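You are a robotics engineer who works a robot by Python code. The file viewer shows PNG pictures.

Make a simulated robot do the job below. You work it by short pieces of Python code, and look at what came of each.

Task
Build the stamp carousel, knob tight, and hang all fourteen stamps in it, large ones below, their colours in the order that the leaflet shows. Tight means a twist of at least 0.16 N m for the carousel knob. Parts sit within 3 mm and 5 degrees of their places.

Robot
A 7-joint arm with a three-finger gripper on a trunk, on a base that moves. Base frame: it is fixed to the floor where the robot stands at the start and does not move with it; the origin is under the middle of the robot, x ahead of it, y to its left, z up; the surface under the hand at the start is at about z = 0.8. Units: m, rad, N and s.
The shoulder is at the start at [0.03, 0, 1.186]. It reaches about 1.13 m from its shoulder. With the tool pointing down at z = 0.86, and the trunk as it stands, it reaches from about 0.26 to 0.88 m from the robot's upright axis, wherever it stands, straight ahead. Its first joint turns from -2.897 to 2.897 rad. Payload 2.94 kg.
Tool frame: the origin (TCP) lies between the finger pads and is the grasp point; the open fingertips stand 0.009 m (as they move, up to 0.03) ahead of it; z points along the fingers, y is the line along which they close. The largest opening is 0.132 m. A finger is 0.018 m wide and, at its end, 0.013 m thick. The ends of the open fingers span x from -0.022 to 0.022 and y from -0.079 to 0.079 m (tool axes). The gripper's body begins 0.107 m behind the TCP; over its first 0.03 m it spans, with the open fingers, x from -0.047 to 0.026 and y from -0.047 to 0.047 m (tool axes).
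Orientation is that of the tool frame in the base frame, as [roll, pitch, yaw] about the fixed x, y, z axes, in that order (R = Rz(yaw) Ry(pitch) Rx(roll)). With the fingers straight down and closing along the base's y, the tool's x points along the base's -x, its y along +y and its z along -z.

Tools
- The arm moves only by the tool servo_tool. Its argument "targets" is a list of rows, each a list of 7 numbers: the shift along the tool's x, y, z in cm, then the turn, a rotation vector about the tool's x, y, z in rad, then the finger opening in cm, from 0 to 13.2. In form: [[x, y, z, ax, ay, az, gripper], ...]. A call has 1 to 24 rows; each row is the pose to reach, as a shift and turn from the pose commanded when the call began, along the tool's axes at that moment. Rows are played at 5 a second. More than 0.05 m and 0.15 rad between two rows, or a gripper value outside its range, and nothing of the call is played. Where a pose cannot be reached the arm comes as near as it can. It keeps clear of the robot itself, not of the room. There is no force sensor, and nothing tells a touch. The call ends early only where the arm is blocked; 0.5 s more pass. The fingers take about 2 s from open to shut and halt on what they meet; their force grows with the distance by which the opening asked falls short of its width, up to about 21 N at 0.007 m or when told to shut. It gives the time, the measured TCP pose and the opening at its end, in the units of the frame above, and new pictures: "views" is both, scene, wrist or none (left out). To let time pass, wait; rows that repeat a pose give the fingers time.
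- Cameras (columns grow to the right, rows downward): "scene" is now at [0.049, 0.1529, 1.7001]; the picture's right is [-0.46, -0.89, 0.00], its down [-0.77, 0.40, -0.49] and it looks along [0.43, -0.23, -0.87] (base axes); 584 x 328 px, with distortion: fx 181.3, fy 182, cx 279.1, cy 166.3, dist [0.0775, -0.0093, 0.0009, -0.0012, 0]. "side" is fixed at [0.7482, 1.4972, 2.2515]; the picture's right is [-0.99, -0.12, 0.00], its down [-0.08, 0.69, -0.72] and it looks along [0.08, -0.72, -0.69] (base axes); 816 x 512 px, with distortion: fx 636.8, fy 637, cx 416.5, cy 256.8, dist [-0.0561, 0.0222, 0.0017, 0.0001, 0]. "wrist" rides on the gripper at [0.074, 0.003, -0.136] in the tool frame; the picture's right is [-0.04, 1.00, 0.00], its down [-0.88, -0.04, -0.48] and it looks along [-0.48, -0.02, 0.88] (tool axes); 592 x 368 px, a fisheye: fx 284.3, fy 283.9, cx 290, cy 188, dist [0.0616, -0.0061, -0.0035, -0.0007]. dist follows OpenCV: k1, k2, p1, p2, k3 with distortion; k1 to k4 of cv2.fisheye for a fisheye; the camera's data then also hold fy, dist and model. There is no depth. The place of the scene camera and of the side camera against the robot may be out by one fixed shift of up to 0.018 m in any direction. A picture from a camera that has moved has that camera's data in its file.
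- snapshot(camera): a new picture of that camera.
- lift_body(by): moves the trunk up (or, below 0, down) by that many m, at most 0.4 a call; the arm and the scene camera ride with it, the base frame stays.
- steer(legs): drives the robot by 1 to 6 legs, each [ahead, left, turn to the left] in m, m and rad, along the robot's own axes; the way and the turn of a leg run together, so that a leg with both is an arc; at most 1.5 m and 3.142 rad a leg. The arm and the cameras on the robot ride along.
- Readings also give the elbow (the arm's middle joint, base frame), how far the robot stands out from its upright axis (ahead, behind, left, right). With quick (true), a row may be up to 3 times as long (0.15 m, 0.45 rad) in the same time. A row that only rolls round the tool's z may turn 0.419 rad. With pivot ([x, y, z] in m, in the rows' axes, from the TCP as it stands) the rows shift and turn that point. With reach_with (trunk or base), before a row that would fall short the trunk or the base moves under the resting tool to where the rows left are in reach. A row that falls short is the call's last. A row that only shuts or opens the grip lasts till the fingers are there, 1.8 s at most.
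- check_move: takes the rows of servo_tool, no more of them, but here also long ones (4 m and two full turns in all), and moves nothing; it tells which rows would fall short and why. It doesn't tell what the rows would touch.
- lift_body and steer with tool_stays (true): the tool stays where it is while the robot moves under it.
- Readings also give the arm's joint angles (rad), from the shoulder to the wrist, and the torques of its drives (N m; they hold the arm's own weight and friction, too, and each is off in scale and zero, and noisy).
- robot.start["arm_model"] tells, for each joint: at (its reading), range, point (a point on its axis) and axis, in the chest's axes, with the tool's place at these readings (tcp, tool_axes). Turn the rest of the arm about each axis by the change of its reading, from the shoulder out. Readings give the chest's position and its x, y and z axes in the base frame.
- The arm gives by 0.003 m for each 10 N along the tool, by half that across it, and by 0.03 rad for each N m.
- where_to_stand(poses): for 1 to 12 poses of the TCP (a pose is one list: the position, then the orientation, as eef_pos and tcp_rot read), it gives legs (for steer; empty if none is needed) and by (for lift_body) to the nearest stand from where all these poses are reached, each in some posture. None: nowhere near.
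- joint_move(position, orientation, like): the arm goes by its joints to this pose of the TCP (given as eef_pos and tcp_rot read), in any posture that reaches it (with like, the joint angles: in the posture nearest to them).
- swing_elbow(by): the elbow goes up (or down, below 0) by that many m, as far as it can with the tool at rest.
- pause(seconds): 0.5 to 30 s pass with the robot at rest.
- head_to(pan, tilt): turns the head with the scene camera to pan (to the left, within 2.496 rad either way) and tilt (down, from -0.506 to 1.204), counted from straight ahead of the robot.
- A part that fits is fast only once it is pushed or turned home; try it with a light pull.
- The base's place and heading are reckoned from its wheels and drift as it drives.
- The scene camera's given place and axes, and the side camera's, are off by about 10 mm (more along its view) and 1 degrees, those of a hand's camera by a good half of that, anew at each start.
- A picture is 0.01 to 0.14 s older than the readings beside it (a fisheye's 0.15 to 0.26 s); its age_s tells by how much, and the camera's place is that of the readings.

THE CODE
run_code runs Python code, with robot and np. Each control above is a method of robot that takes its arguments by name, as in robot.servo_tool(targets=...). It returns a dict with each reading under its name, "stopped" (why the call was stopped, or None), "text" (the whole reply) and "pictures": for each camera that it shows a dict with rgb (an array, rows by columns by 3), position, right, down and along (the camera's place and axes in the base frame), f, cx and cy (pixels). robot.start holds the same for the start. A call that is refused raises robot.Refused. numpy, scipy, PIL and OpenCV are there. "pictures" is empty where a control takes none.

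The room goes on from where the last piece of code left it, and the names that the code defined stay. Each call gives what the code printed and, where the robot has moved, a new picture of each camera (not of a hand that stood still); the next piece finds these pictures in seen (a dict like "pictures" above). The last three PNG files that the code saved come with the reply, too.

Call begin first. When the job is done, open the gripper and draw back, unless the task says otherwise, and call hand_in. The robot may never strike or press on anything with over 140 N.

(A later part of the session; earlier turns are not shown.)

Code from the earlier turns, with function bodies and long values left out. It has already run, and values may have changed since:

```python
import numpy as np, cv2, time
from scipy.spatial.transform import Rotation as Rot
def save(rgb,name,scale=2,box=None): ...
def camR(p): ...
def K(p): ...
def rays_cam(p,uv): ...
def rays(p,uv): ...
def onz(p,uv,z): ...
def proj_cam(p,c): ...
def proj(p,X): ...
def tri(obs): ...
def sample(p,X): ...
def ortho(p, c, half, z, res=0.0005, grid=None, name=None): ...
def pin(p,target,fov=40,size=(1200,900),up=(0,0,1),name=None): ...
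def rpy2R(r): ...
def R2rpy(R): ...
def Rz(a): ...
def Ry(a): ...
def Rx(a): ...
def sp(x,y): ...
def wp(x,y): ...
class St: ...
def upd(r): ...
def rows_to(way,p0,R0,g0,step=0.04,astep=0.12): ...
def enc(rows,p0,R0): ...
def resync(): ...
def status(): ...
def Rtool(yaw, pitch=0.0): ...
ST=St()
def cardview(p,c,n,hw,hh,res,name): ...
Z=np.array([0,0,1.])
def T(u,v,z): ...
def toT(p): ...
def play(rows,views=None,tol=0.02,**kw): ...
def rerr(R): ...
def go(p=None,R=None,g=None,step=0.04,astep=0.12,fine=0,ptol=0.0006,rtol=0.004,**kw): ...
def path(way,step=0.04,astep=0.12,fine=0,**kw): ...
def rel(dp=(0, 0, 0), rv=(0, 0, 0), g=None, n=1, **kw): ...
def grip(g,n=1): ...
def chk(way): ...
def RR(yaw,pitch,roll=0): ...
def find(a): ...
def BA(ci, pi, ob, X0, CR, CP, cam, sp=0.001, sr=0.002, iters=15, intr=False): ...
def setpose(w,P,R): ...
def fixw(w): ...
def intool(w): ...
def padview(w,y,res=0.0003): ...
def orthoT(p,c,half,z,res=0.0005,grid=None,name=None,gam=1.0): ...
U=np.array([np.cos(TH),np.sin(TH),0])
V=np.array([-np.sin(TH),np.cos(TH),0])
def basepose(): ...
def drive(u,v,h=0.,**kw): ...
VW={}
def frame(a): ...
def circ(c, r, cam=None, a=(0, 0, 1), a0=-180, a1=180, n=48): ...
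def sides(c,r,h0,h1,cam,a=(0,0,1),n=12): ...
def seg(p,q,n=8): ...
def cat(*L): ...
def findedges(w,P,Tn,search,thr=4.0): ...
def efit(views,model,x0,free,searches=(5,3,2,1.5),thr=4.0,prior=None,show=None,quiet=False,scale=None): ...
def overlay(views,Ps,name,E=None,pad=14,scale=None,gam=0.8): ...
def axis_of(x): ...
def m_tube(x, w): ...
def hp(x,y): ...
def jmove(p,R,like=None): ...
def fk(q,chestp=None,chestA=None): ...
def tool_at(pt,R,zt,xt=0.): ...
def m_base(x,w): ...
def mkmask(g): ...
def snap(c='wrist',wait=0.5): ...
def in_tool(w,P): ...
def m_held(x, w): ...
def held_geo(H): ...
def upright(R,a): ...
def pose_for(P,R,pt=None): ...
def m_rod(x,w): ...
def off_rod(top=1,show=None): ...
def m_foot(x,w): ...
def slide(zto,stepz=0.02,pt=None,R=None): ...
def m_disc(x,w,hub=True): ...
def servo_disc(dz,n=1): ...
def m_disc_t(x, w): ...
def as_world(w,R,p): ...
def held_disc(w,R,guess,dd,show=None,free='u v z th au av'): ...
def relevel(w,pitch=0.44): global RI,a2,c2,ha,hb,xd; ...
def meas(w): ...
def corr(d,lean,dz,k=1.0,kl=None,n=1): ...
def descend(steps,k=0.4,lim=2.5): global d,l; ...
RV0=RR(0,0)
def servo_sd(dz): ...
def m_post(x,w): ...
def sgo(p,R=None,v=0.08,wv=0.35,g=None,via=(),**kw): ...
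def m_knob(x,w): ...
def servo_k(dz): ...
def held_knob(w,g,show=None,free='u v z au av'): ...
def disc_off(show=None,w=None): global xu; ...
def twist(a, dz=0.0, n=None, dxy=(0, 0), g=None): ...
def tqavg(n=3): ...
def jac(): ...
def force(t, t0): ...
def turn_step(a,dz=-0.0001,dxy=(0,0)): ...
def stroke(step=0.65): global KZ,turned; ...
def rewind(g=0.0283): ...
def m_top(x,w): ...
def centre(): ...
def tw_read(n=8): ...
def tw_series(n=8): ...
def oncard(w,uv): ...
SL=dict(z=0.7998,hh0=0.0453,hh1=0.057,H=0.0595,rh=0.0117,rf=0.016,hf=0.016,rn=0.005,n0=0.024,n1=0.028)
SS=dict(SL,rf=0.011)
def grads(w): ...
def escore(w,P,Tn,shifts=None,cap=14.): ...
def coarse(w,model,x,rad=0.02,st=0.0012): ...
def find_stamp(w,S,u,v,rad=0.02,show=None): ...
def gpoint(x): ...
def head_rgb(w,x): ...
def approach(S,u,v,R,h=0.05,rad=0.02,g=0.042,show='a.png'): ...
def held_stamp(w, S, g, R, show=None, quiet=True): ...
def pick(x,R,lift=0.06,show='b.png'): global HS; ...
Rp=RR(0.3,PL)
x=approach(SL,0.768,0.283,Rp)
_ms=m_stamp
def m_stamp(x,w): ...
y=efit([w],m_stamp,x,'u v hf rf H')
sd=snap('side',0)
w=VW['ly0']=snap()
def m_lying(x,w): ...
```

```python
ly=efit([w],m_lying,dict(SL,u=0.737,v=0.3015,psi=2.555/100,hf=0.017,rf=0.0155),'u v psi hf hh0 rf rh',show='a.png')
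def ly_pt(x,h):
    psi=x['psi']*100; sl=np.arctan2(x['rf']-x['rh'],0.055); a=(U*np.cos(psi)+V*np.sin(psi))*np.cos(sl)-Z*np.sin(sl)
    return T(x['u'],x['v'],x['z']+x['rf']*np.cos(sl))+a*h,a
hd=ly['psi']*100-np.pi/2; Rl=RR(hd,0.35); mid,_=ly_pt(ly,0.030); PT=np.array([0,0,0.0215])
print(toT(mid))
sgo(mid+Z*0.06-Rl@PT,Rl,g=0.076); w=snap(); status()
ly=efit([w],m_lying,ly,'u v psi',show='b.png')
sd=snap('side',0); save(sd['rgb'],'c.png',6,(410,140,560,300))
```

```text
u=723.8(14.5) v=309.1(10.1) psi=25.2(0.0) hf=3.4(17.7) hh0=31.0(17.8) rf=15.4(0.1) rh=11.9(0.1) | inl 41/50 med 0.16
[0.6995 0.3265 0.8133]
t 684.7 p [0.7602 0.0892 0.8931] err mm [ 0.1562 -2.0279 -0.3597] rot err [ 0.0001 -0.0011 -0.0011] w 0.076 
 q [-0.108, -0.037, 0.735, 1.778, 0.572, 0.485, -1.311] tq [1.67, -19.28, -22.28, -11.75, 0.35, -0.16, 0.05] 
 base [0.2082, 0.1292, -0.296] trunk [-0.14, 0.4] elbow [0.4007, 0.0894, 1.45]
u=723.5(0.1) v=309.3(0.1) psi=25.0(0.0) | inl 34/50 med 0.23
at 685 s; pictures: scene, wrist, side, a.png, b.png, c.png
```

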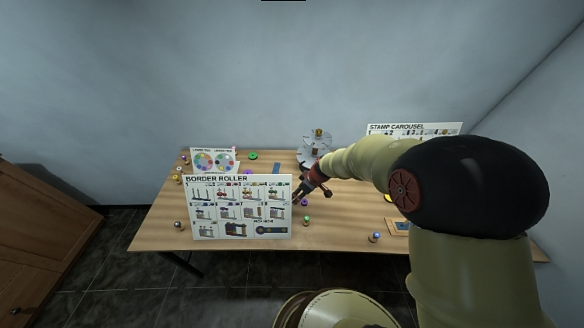

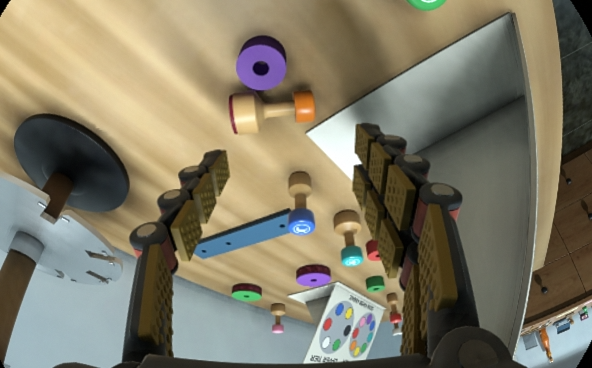

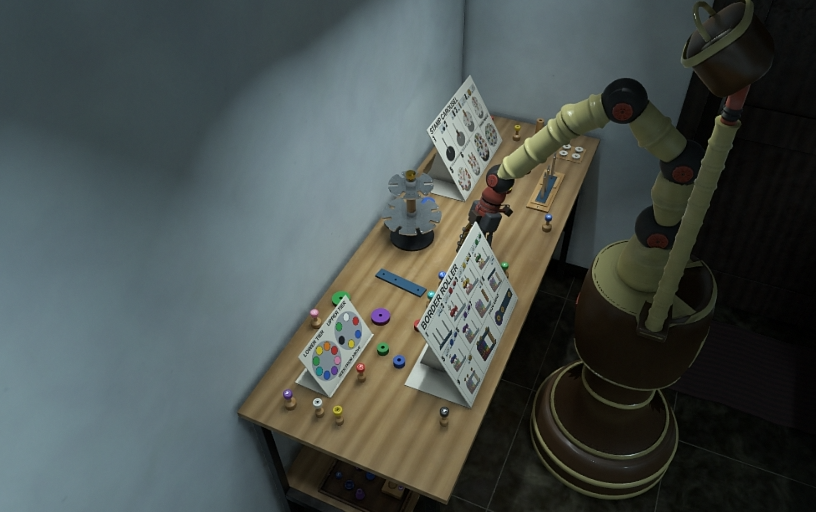

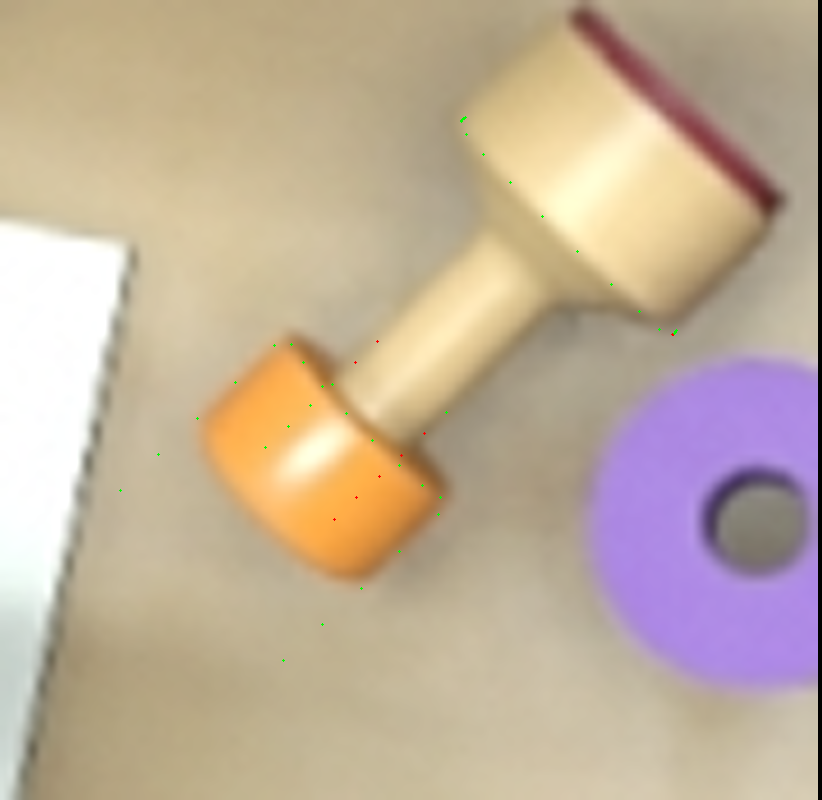

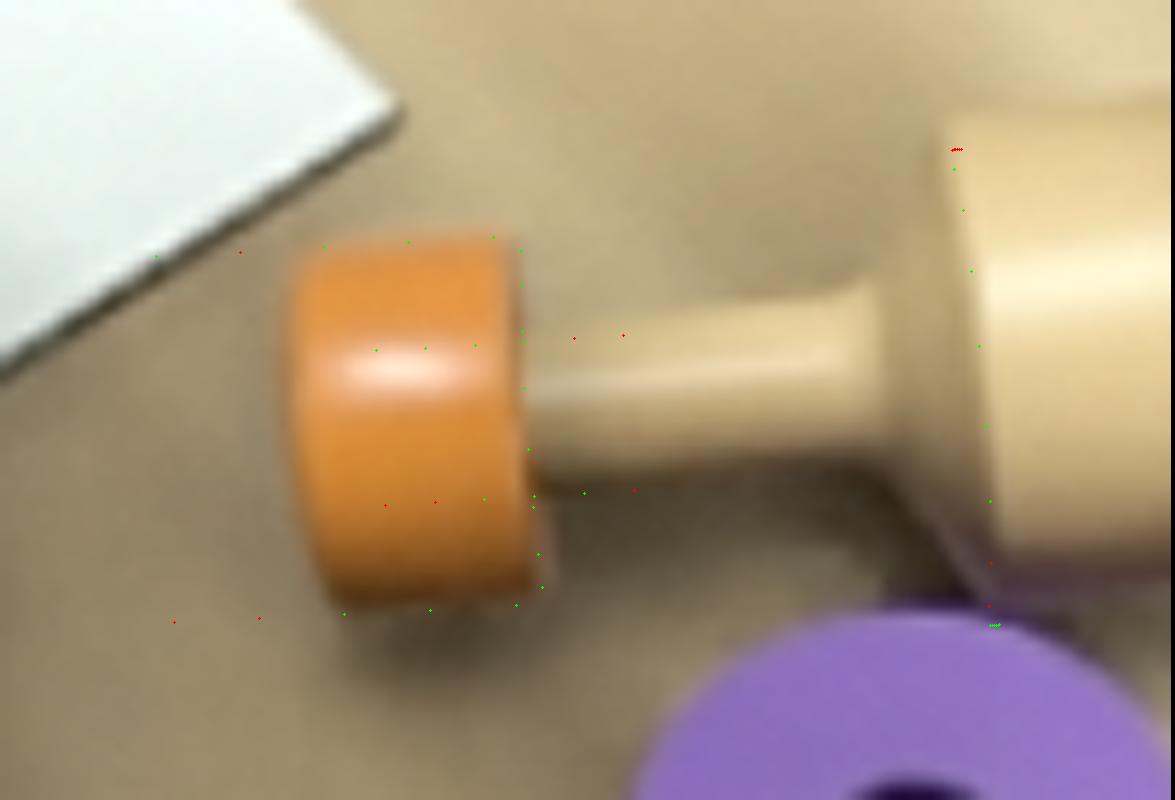

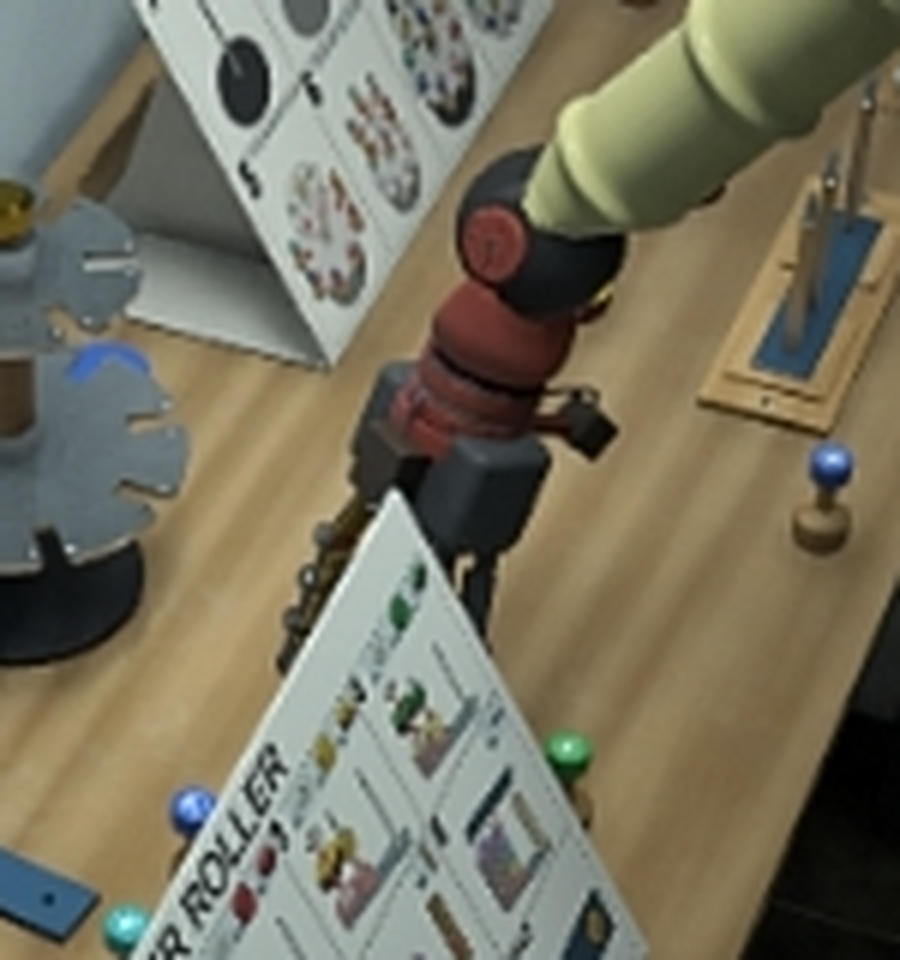

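```python
SL.update(hf=0.0172,hh0=0.0448,hh1=0.056,H=0.0595,rf=0.0155,rh=0.0118); SS.update(hf=0.0172,hh0=0.0448,hh1=0.056,H=0.0595,rh=0.0118)
ly=efit([w],m_lying,dict(SL,u=0.7352,v=0.3012,psi=2.51/100),'u v psi',show='a.png')
hd=ly['psi']*100-np.pi/2; Rl=RR(hd,0.35)
for dz in (0.035,0.012,0.0):
    mid,_=ly_pt(ly,0.030); d=mid+Z*dz-(w['cp']+w['cR']@PT); rv=Rot.from_matrix(Rl@w['cR'].T).as_rotvec()*0.7
    rel(d-np.cross(rv,ST.R@PT),rv,n=2); w=snap(); ly=efit([w],m_lying,ly,'u v psi',prior=dict(psi=0.0005)); print(in_tool(w,ly_pt(ly,0.030)[0])*1e3,ST.r['joint torques'][:4])
save(w['rgb'],'b.png',5,(180,80,400,240))
```

```text
u=736.9(0.1) v=304.4(0.2) psi=25.7(0.1) | inl 34/50 med 0.26
u=735.6(0.2) v=303.8(0.3) psi=25.5(0.1) | inl 29/50 med 0.49
[11.8618 -0.5698 55.4646] [1.64, -21.51, -22.67, -10.98]
u=734.8(0.1) v=303.8(0.2) psi=25.5(0.1) | inl 31/50 med 0.36
[ 5.5756  0.9145 31.7341] [2.28, -21.19, -22.6, -10.53]
u=734.5(0.2) v=303.4(0.2) psi=25.7(0.1) | inl 24/50 med 0.48
[-0.243  -0.1083 21.4413] [1.55, -20.75, -23.27, -10.13]
at 689 s; pictures: scene, wrist, side, a.png, b.png
```

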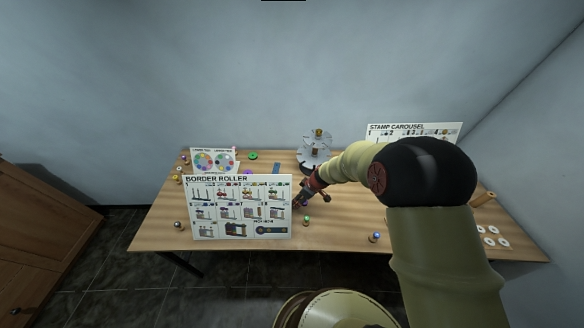

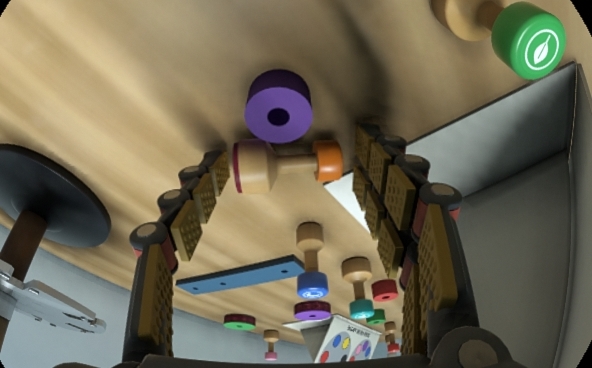

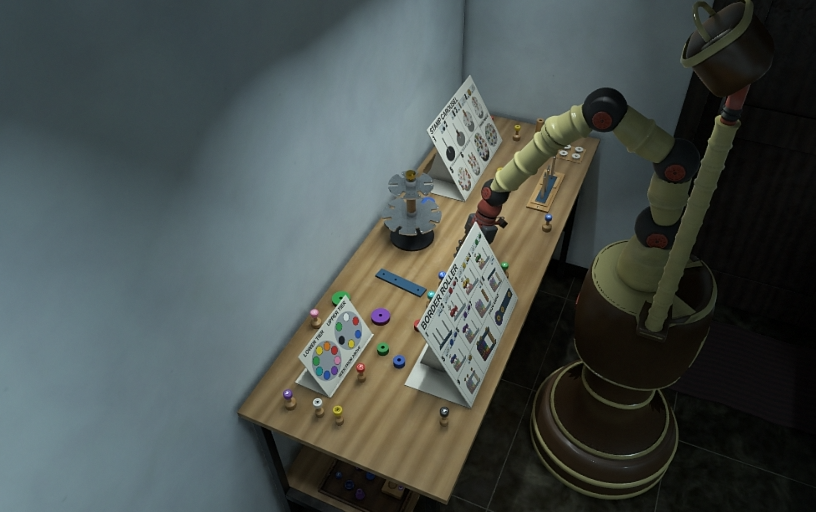

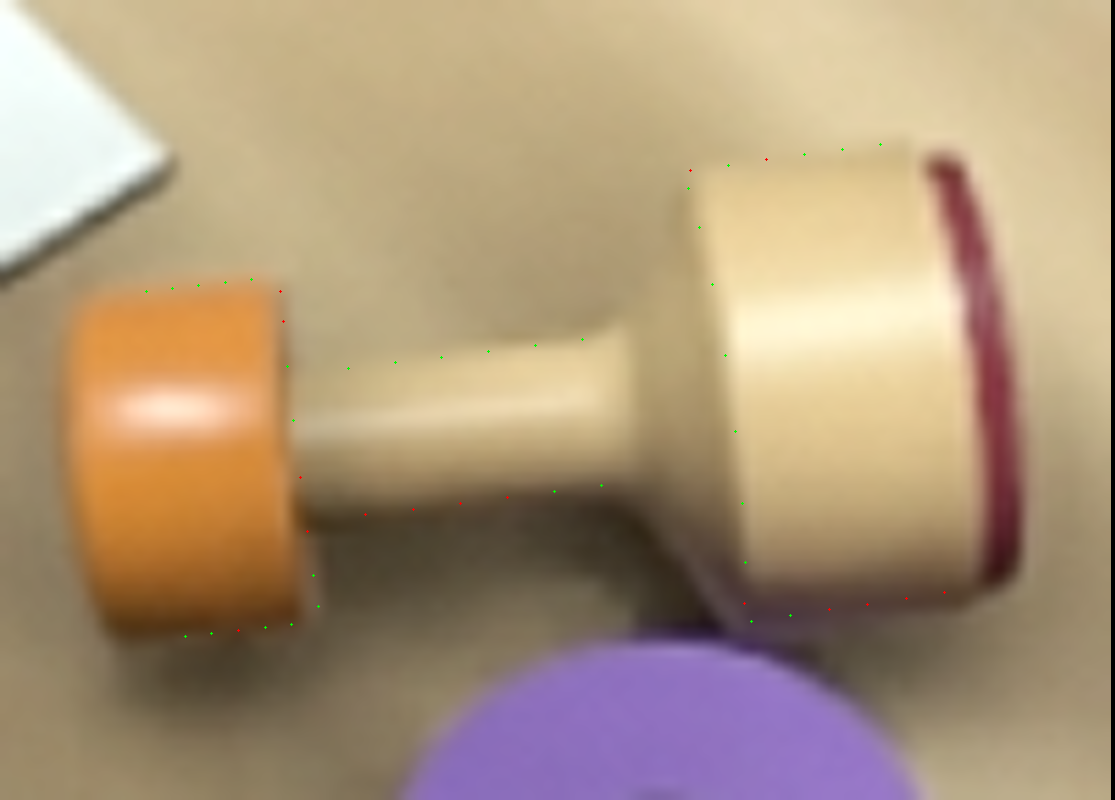

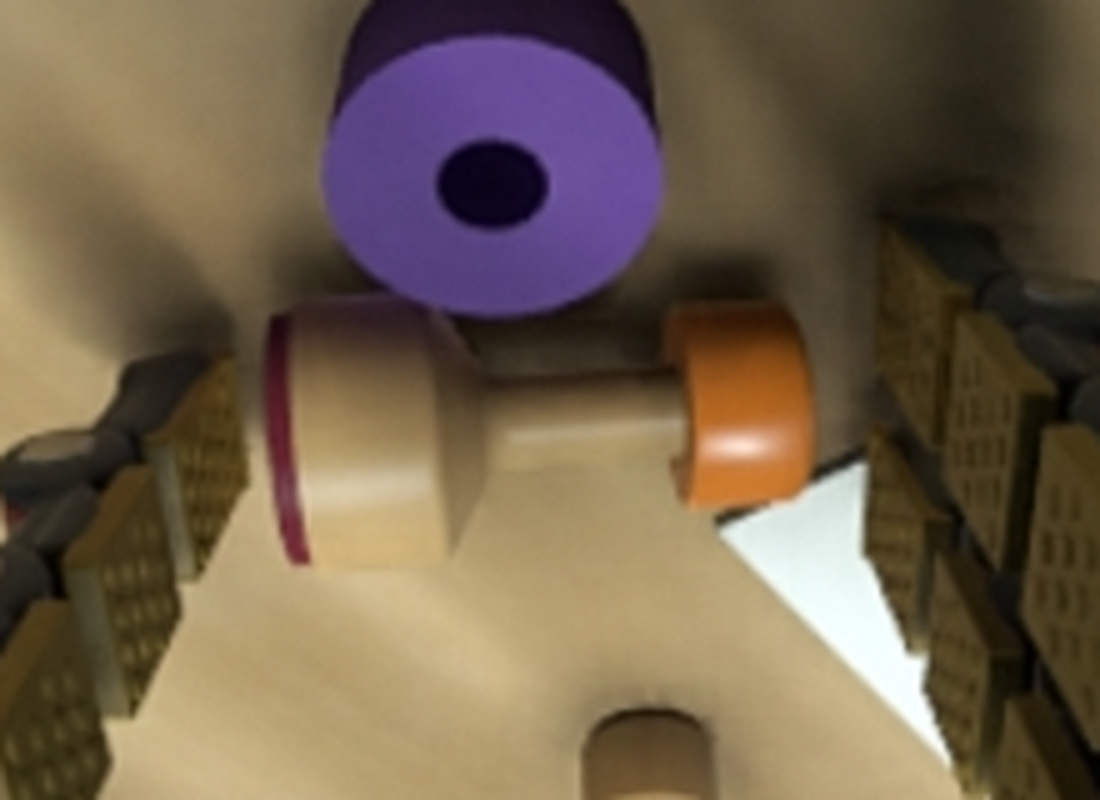

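```python
print(grip(0.0)); rel(Z*0.008,n=2); w=snap(wait=1.0); print(ST.w); save(w['rgb'],'a.png',5,(180,80,400,240))
rel(Z*0.02,n=3); w=snap(wait=1.0); print(ST.w); save(w['rgb'],'b.png',5,(180,80,400,240))
```

```text
0.0611
0.0611
0.0608
at 694 s; pictures: scene, wrist, side, a.png, b.png
```

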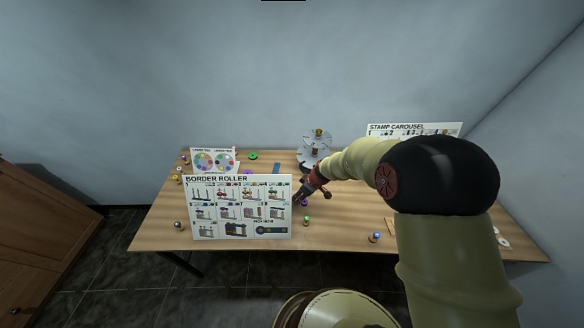

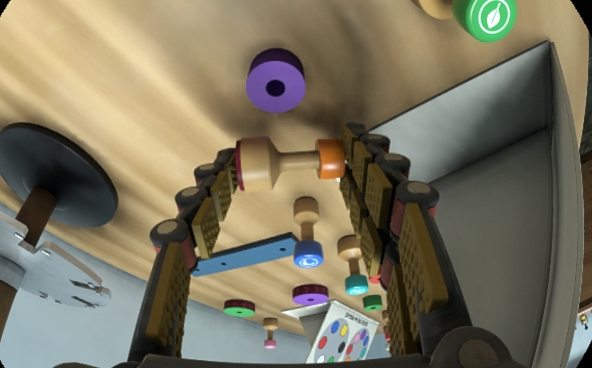

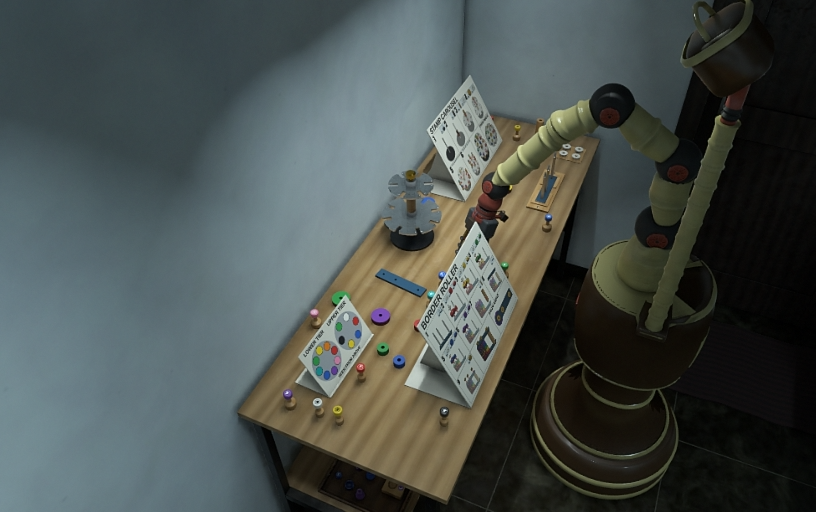

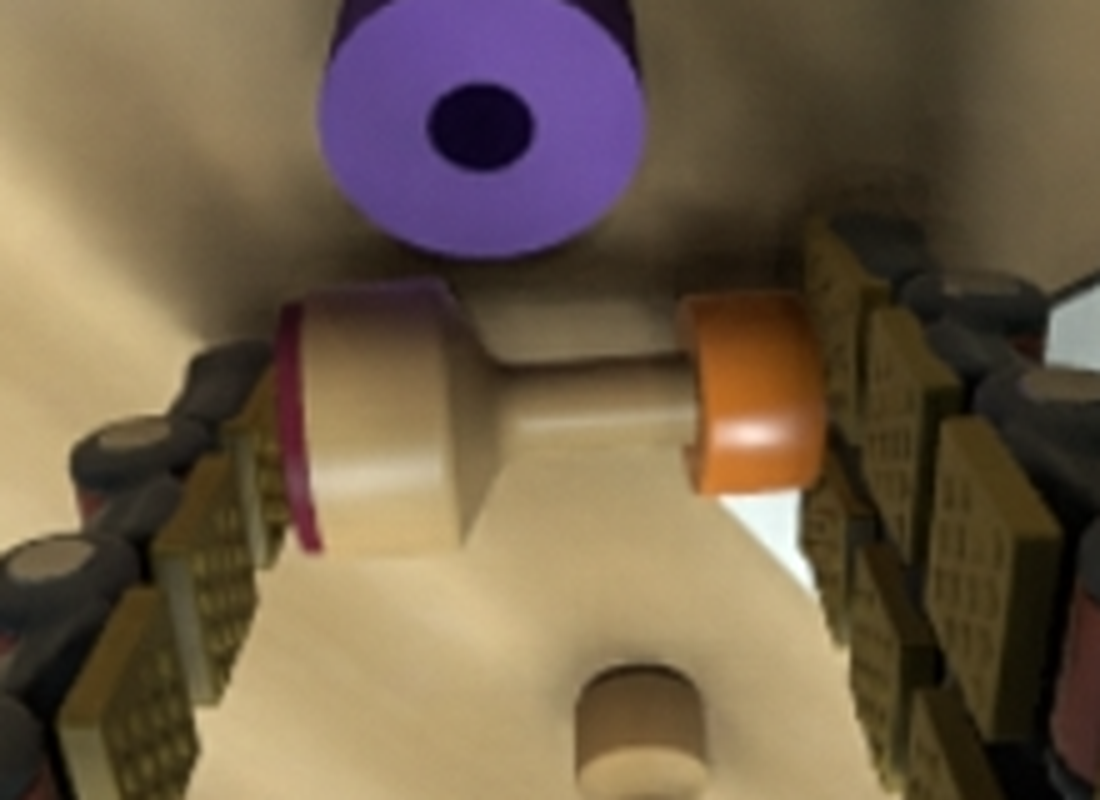

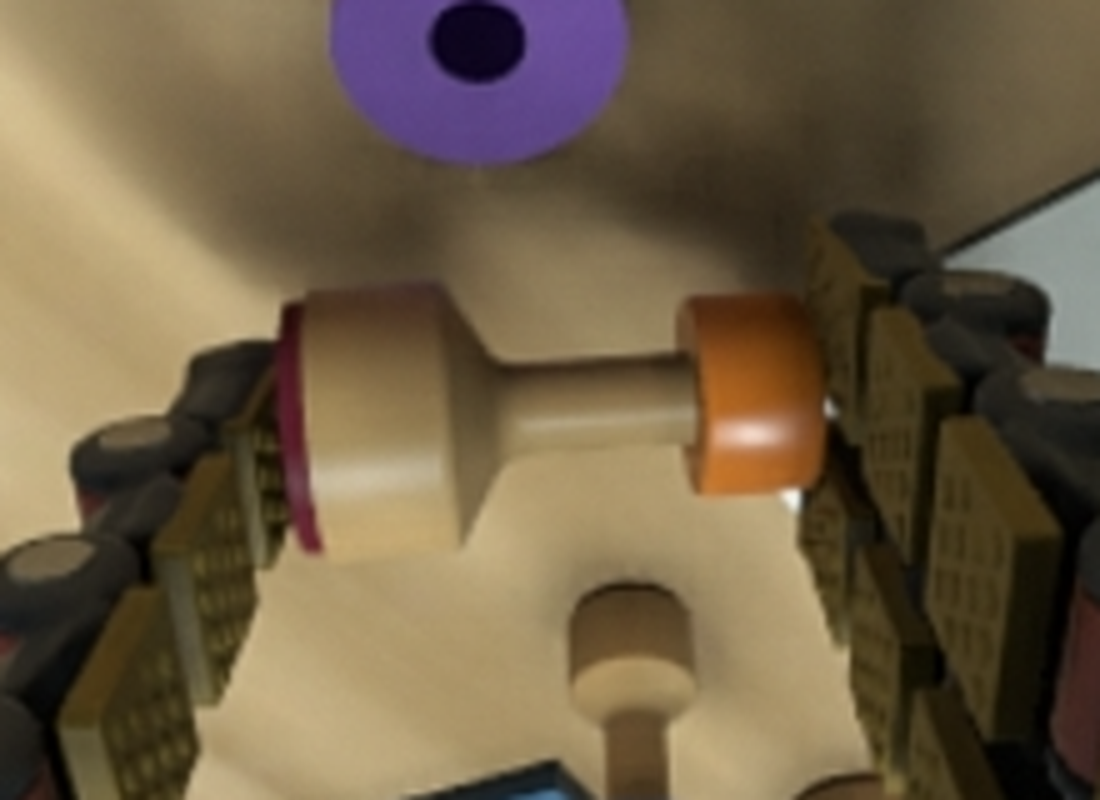

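```python
Rl2=RR(0,0.25)
sgo(T(0.715,0.20,0.845)-Rl@PT,Rl,v=0.06)
sgo(T(0.71,0.10,0.84)-Rl2@PT,Rl2,v=0.06); print(ST.w)
go(T(0.71,0.10,0.822)-Rl2@PT,Rl2,fine=1,step=0.01); t0=tqavg(3)
for i in range(6):
    rel(-Z*0.0014); F=force(tqavg(2),t0); print(round((ST.p+ST.R@PT)[2],4),np.round(F,1))
    if F[2]>1.8 or (ST.p+ST.R@PT)[2]<0.8150: break
grip(0.066); grip(0.08); w=snap(wait=1.5); save(w['rgb'],'a.png',5,(180,80,400,240))
```

```text
0.0608
0.8209 [ 0.2  0.5 -0.3]
0.8187 [-0.9 -0.3  1.5]
0.8174 [-0.   0.3  0.3]
0.8153 [-0.1 -0.4  0.1]
0.8148 [0.4 0.3 1.1]
at 711 s; pictures: scene, wrist, side, a.png
```

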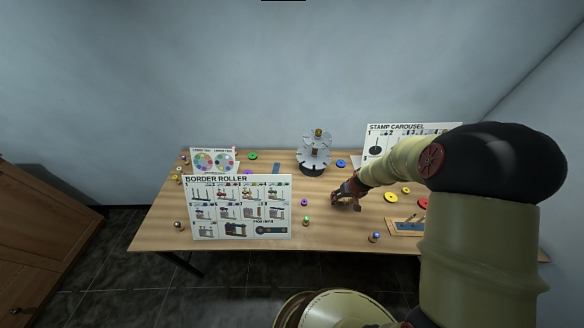

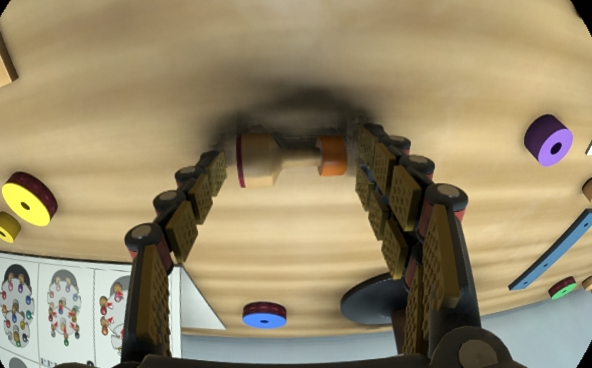

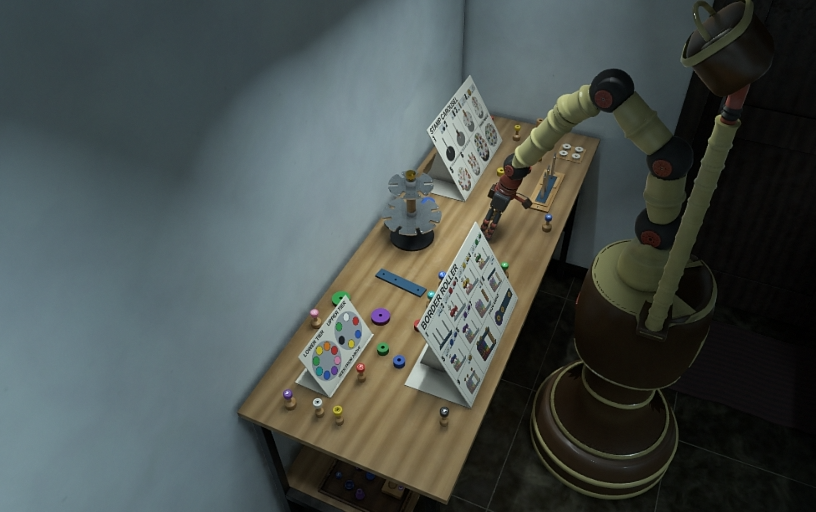

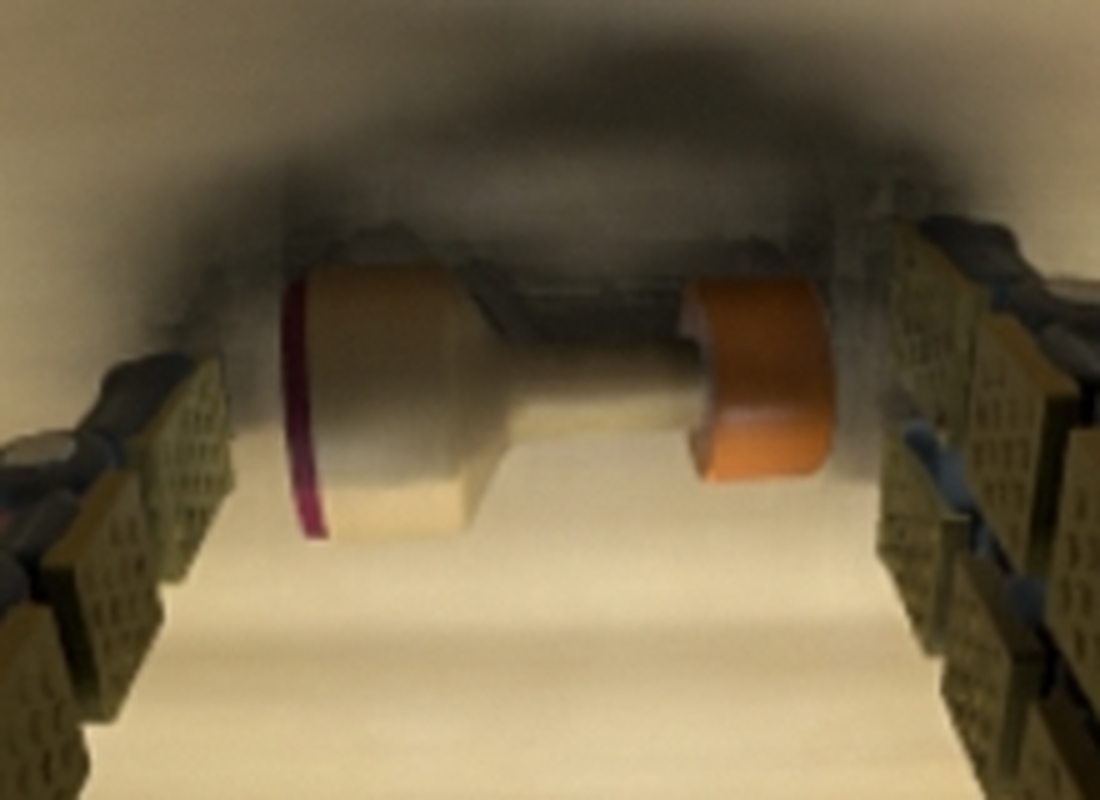

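```python
rel(Z*0.04,n=2)
go(T(0.745,0.10,0.885),RR(0,-0.12),g=0.09); w=VW['ly1']=snap()
orthoT(w,(0.71,0.10),(0.03,0.045),0.8135,0.00007,0.005,'a.png')
def touch(p,R,g):
    go(p+Z*0.03,R,g=g,fine=1); go(p+Z*0.004,R,step=0.013,fine=1); t0=tqavg(3); out=[]
    for i in range(10):
        rel(-Z*0.001); w=snap(); F=force(tqavg(2),t0); out.append(((w['cp'][2]+w['tp'][2])/2,F[2]))
        if F[2]>4: break
    print(np.round(np.array(out)*[1e3,1],1).T); rel(Z*0.02)
go(T(0.70,0.19,0.89),RV0,g=0.024)
touch(T(0.70,0.19,0.828),RV0,0.024)
touch(T(0.70,0.19,0.8325),RR(0,0.24),0.024)
```

```text
[[830.5 829.5 829.5 828.8]
 [  0.3   0.6   1.5   4.4]]
[[836.9 835.2 833.8 834.1 833.5]
 [ -0.    0.3  -0.5   0.8   4.5]]
at 738 s; pictures: scene, wrist, side, a.png
```

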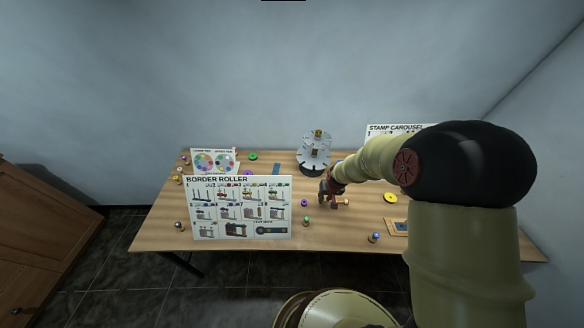

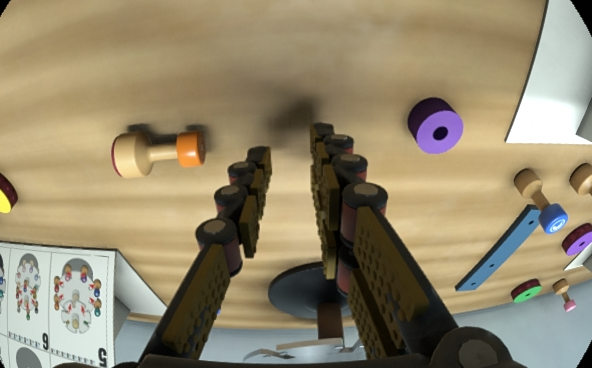

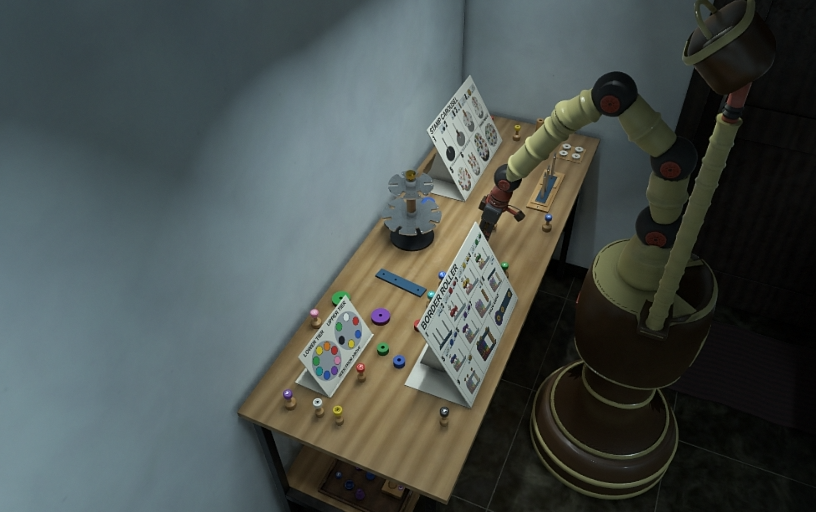

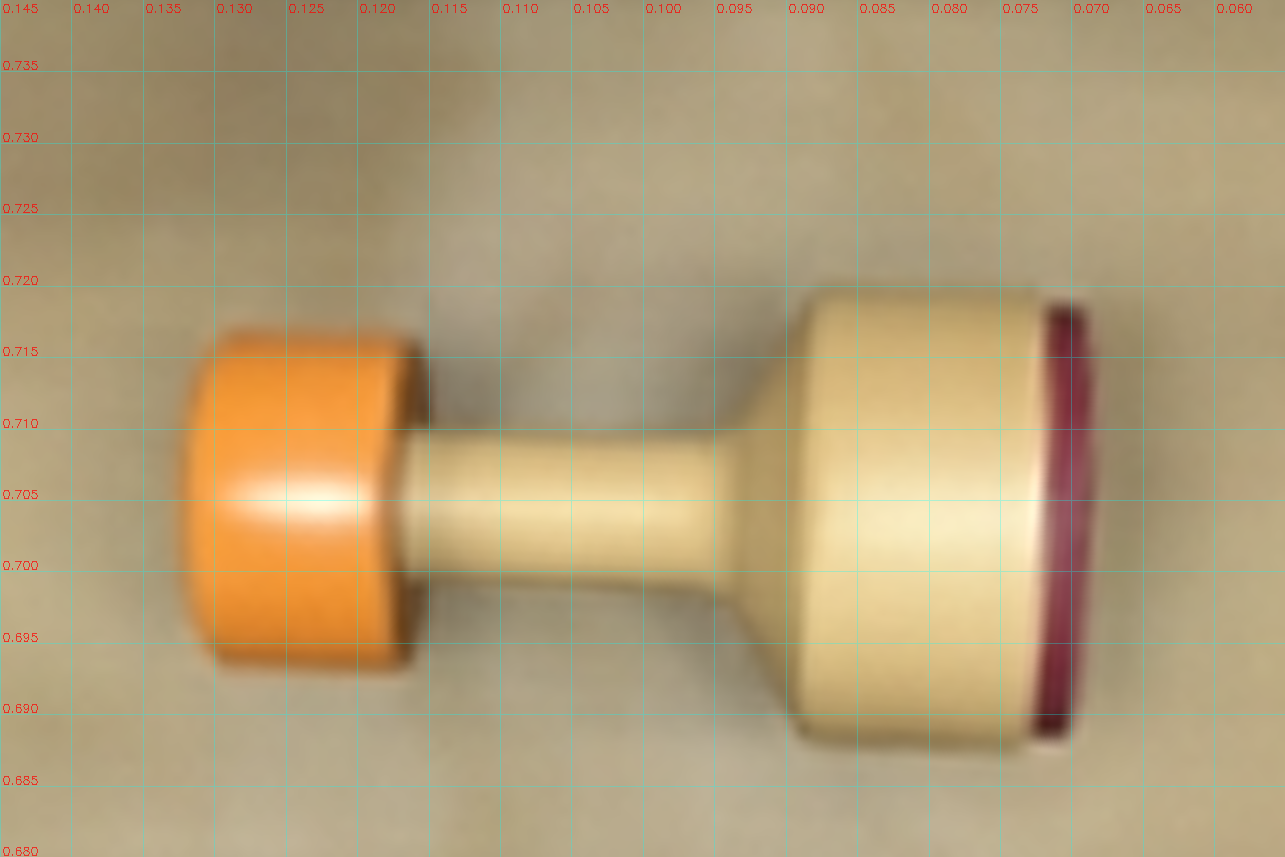

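```python
for S_ in (SL,SS): S_.update(z=0.7995,hf=0.0188,hh0=0.0463,hh1=0.0585,H=0.062,rh=0.0117)
SL['rf']=0.0158
ly=efit([VW['ly1']],m_lying,dict(SL,u=0.7035,v=0.070,psi=1.55/100),'u v psi',show='a.png')
hd=ly['psi']*100-np.pi; Rq=RR(hd,0.1); PQ=np.array([0.0065,0,0.0215])
hc,aa=ly_pt(ly,0.0527)
Rdown=RR(hd,-1.36); spot=T(0.72,0.19,0.853)
chk([(hc+Z*0.06-Rq@PQ,Rq),(hc-Rq@PQ,Rq),(hc+Z*0.08-Rq@PQ,Rq),(spot+Z*0.04-RR(hd,-0.7)@PQ,RR(hd,-0.7)),(spot+Z*0.04-Rdown@PQ,Rdown),(spot-Rdown@PQ,Rdown)])
go(T(0.70,0.16,0.90),RR(0,0.1),g=0.04)
sgo(hc+Z*0.05-Rq@PQ,Rq,wv=0.42); w=snap(); status()
ly=efit([w],m_lying,ly,'u v psi',show='b.png',prior=dict(psi=0.0005))
```

```text
u=702.8(0.1) v=70.1(0.1) psi=15.3(0.0) | inl 38/50 med 0.37
every row is in reach
t 743.8 p [ 0.7083 -0.1046  0.8846] err mm [ 1.2799 -0.5261  1.2199] rot err [ 0.0007 -0.0009  0.0026] w 0.0397 
 q [0.098, 0.175, 0.555, 1.71, -0.152, 0.698, 1.644] tq [1.62, -22.82, -22.21, -11.29, -0.13, 0.04, -0.06] 
 base [0.2082, 0.1292, -0.296] trunk [-0.148, 0.392] elbow [0.4378, 0.0363, 1.4451]
u=703.0(0.1) v=67.6(0.1) psi=15.6(0.0) | inl 36/50 med 0.22
at 744 s; pictures: scene, wrist, side, a.png, b.png
```

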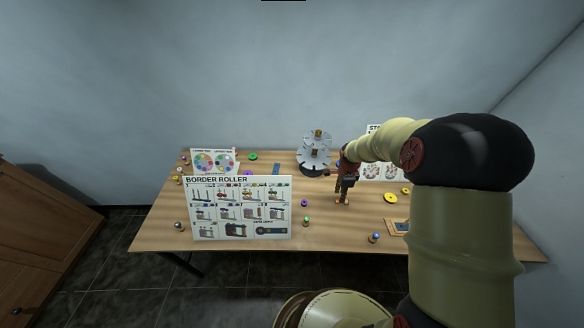

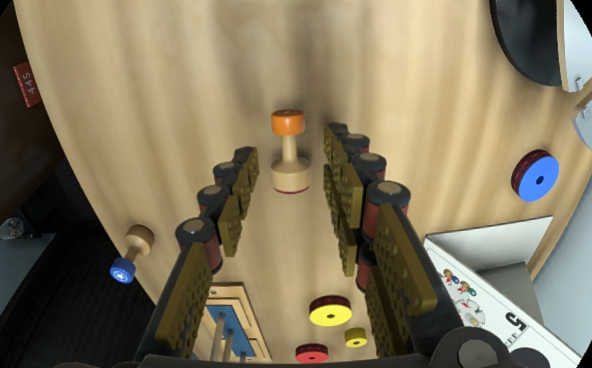

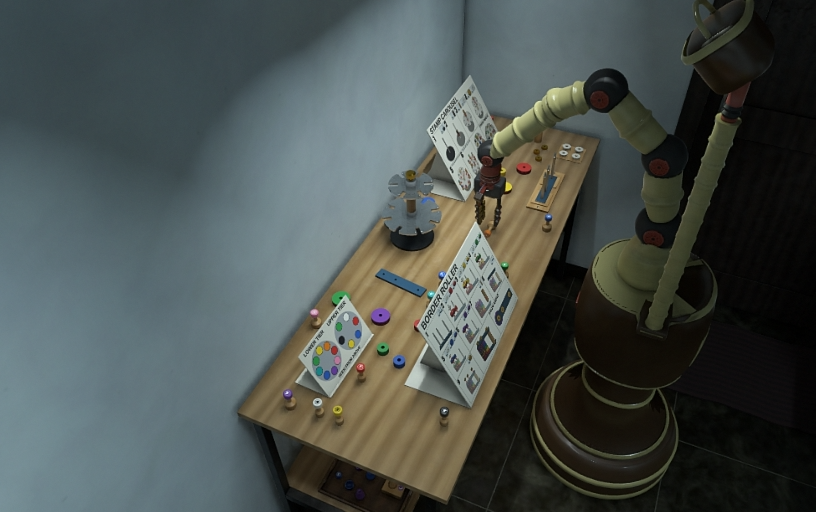

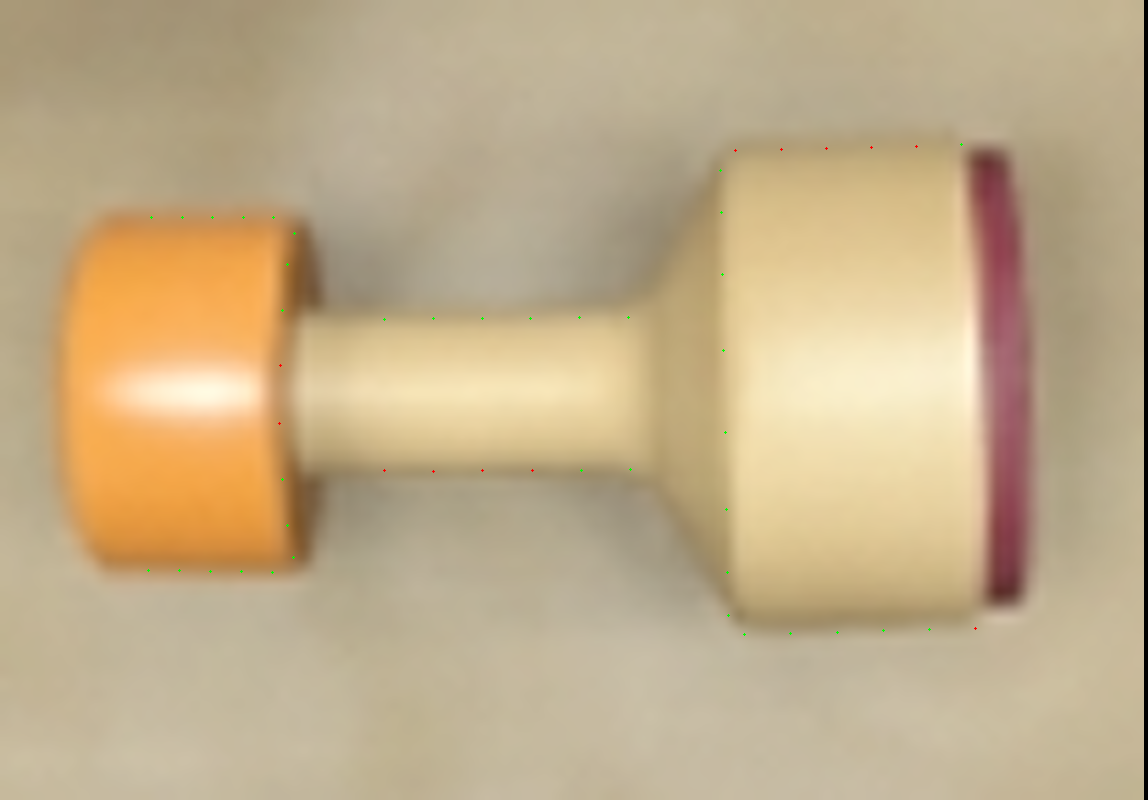

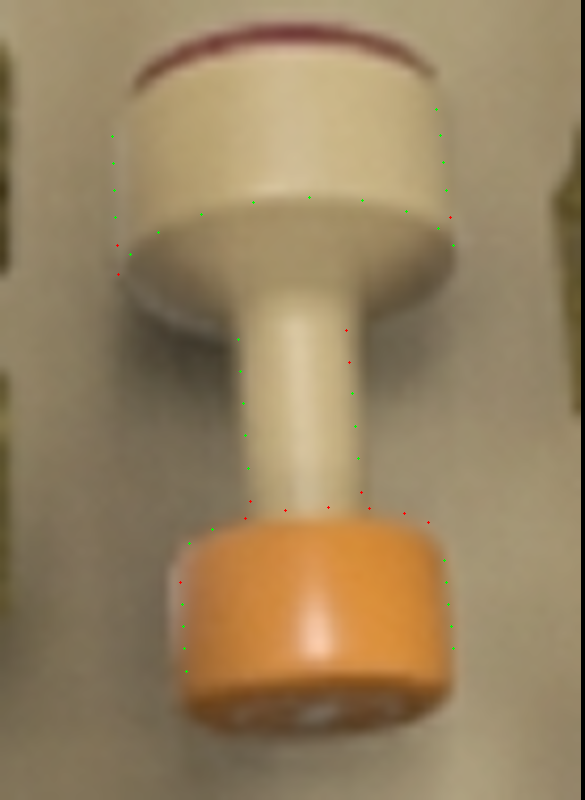

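```python
hd=ly['psi']*100-np.pi; Rq=RR(hd,0.1)
for dz in (0.018,0.004,0.0):
    hc,_=ly_pt(ly,0.0525); d=hc+Z*dz-(w['cp']+w['cR']@PQ); rv=Rot.from_matrix(Rq@w['cR'].T).as_rotvec()*0.7
    rel(d-np.cross(rv,ST.R@PQ),rv,n=2); w=snap(); ly=efit([w],m_lying,ly,'u v psi',prior=dict(psi=0.0002)); print(in_tool(w,ly_pt(ly,0.0525)[0])*1e3,ST.r['joint torques'][:4])
ims=[w]; print(grip(0.0)); ims.append(snap()); print(ST.w)
rel(Z*0.006,n=2); ims.append(snap()); print(ST.w)
ims.append(snap(wait=4)); print(ST.w)
for i in range(3): rel(Z*0.008); rel(-Z*0.008)
ims.append(snap(wait=2)); print(ST.w)
def strip(ims,name,box=(250,120,335,250),sc=4,gam=0.7):
    save(np.hstack([255*(i['rgb'][box[1]:box[3],box[0]:box[2]][::-1,::-1]/255)**gam for i in ims]),name,sc)
strip(ims,'a.png')
```

```text
u=704.0(0.1) v=68.5(0.1) psi=15.4(0.0) | inl 30/50 med 0.30
[ 8.3839 -0.1737 36.6633] [1.56, -24.96, -22.44, -10.31]
u=704.6(0.2) v=68.7(0.1) psi=15.3(0.0) | inl 31/50 med 0.29
[ 6.6785  1.505  25.7863] [1.87, -23.56, -22.1, -10.39]
u=702.5(0.1) v=69.9(0.1) psi=15.1(0.0) | inl 32/50 med 0.40
[ 7.7673  0.6536 21.8501] [1.66, -23.61, -22.35, -10.47]
0.0238
0.0238
0.0238
0.0238
0.0238
at 761 s; pictures: scene, wrist, side, a.png
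```

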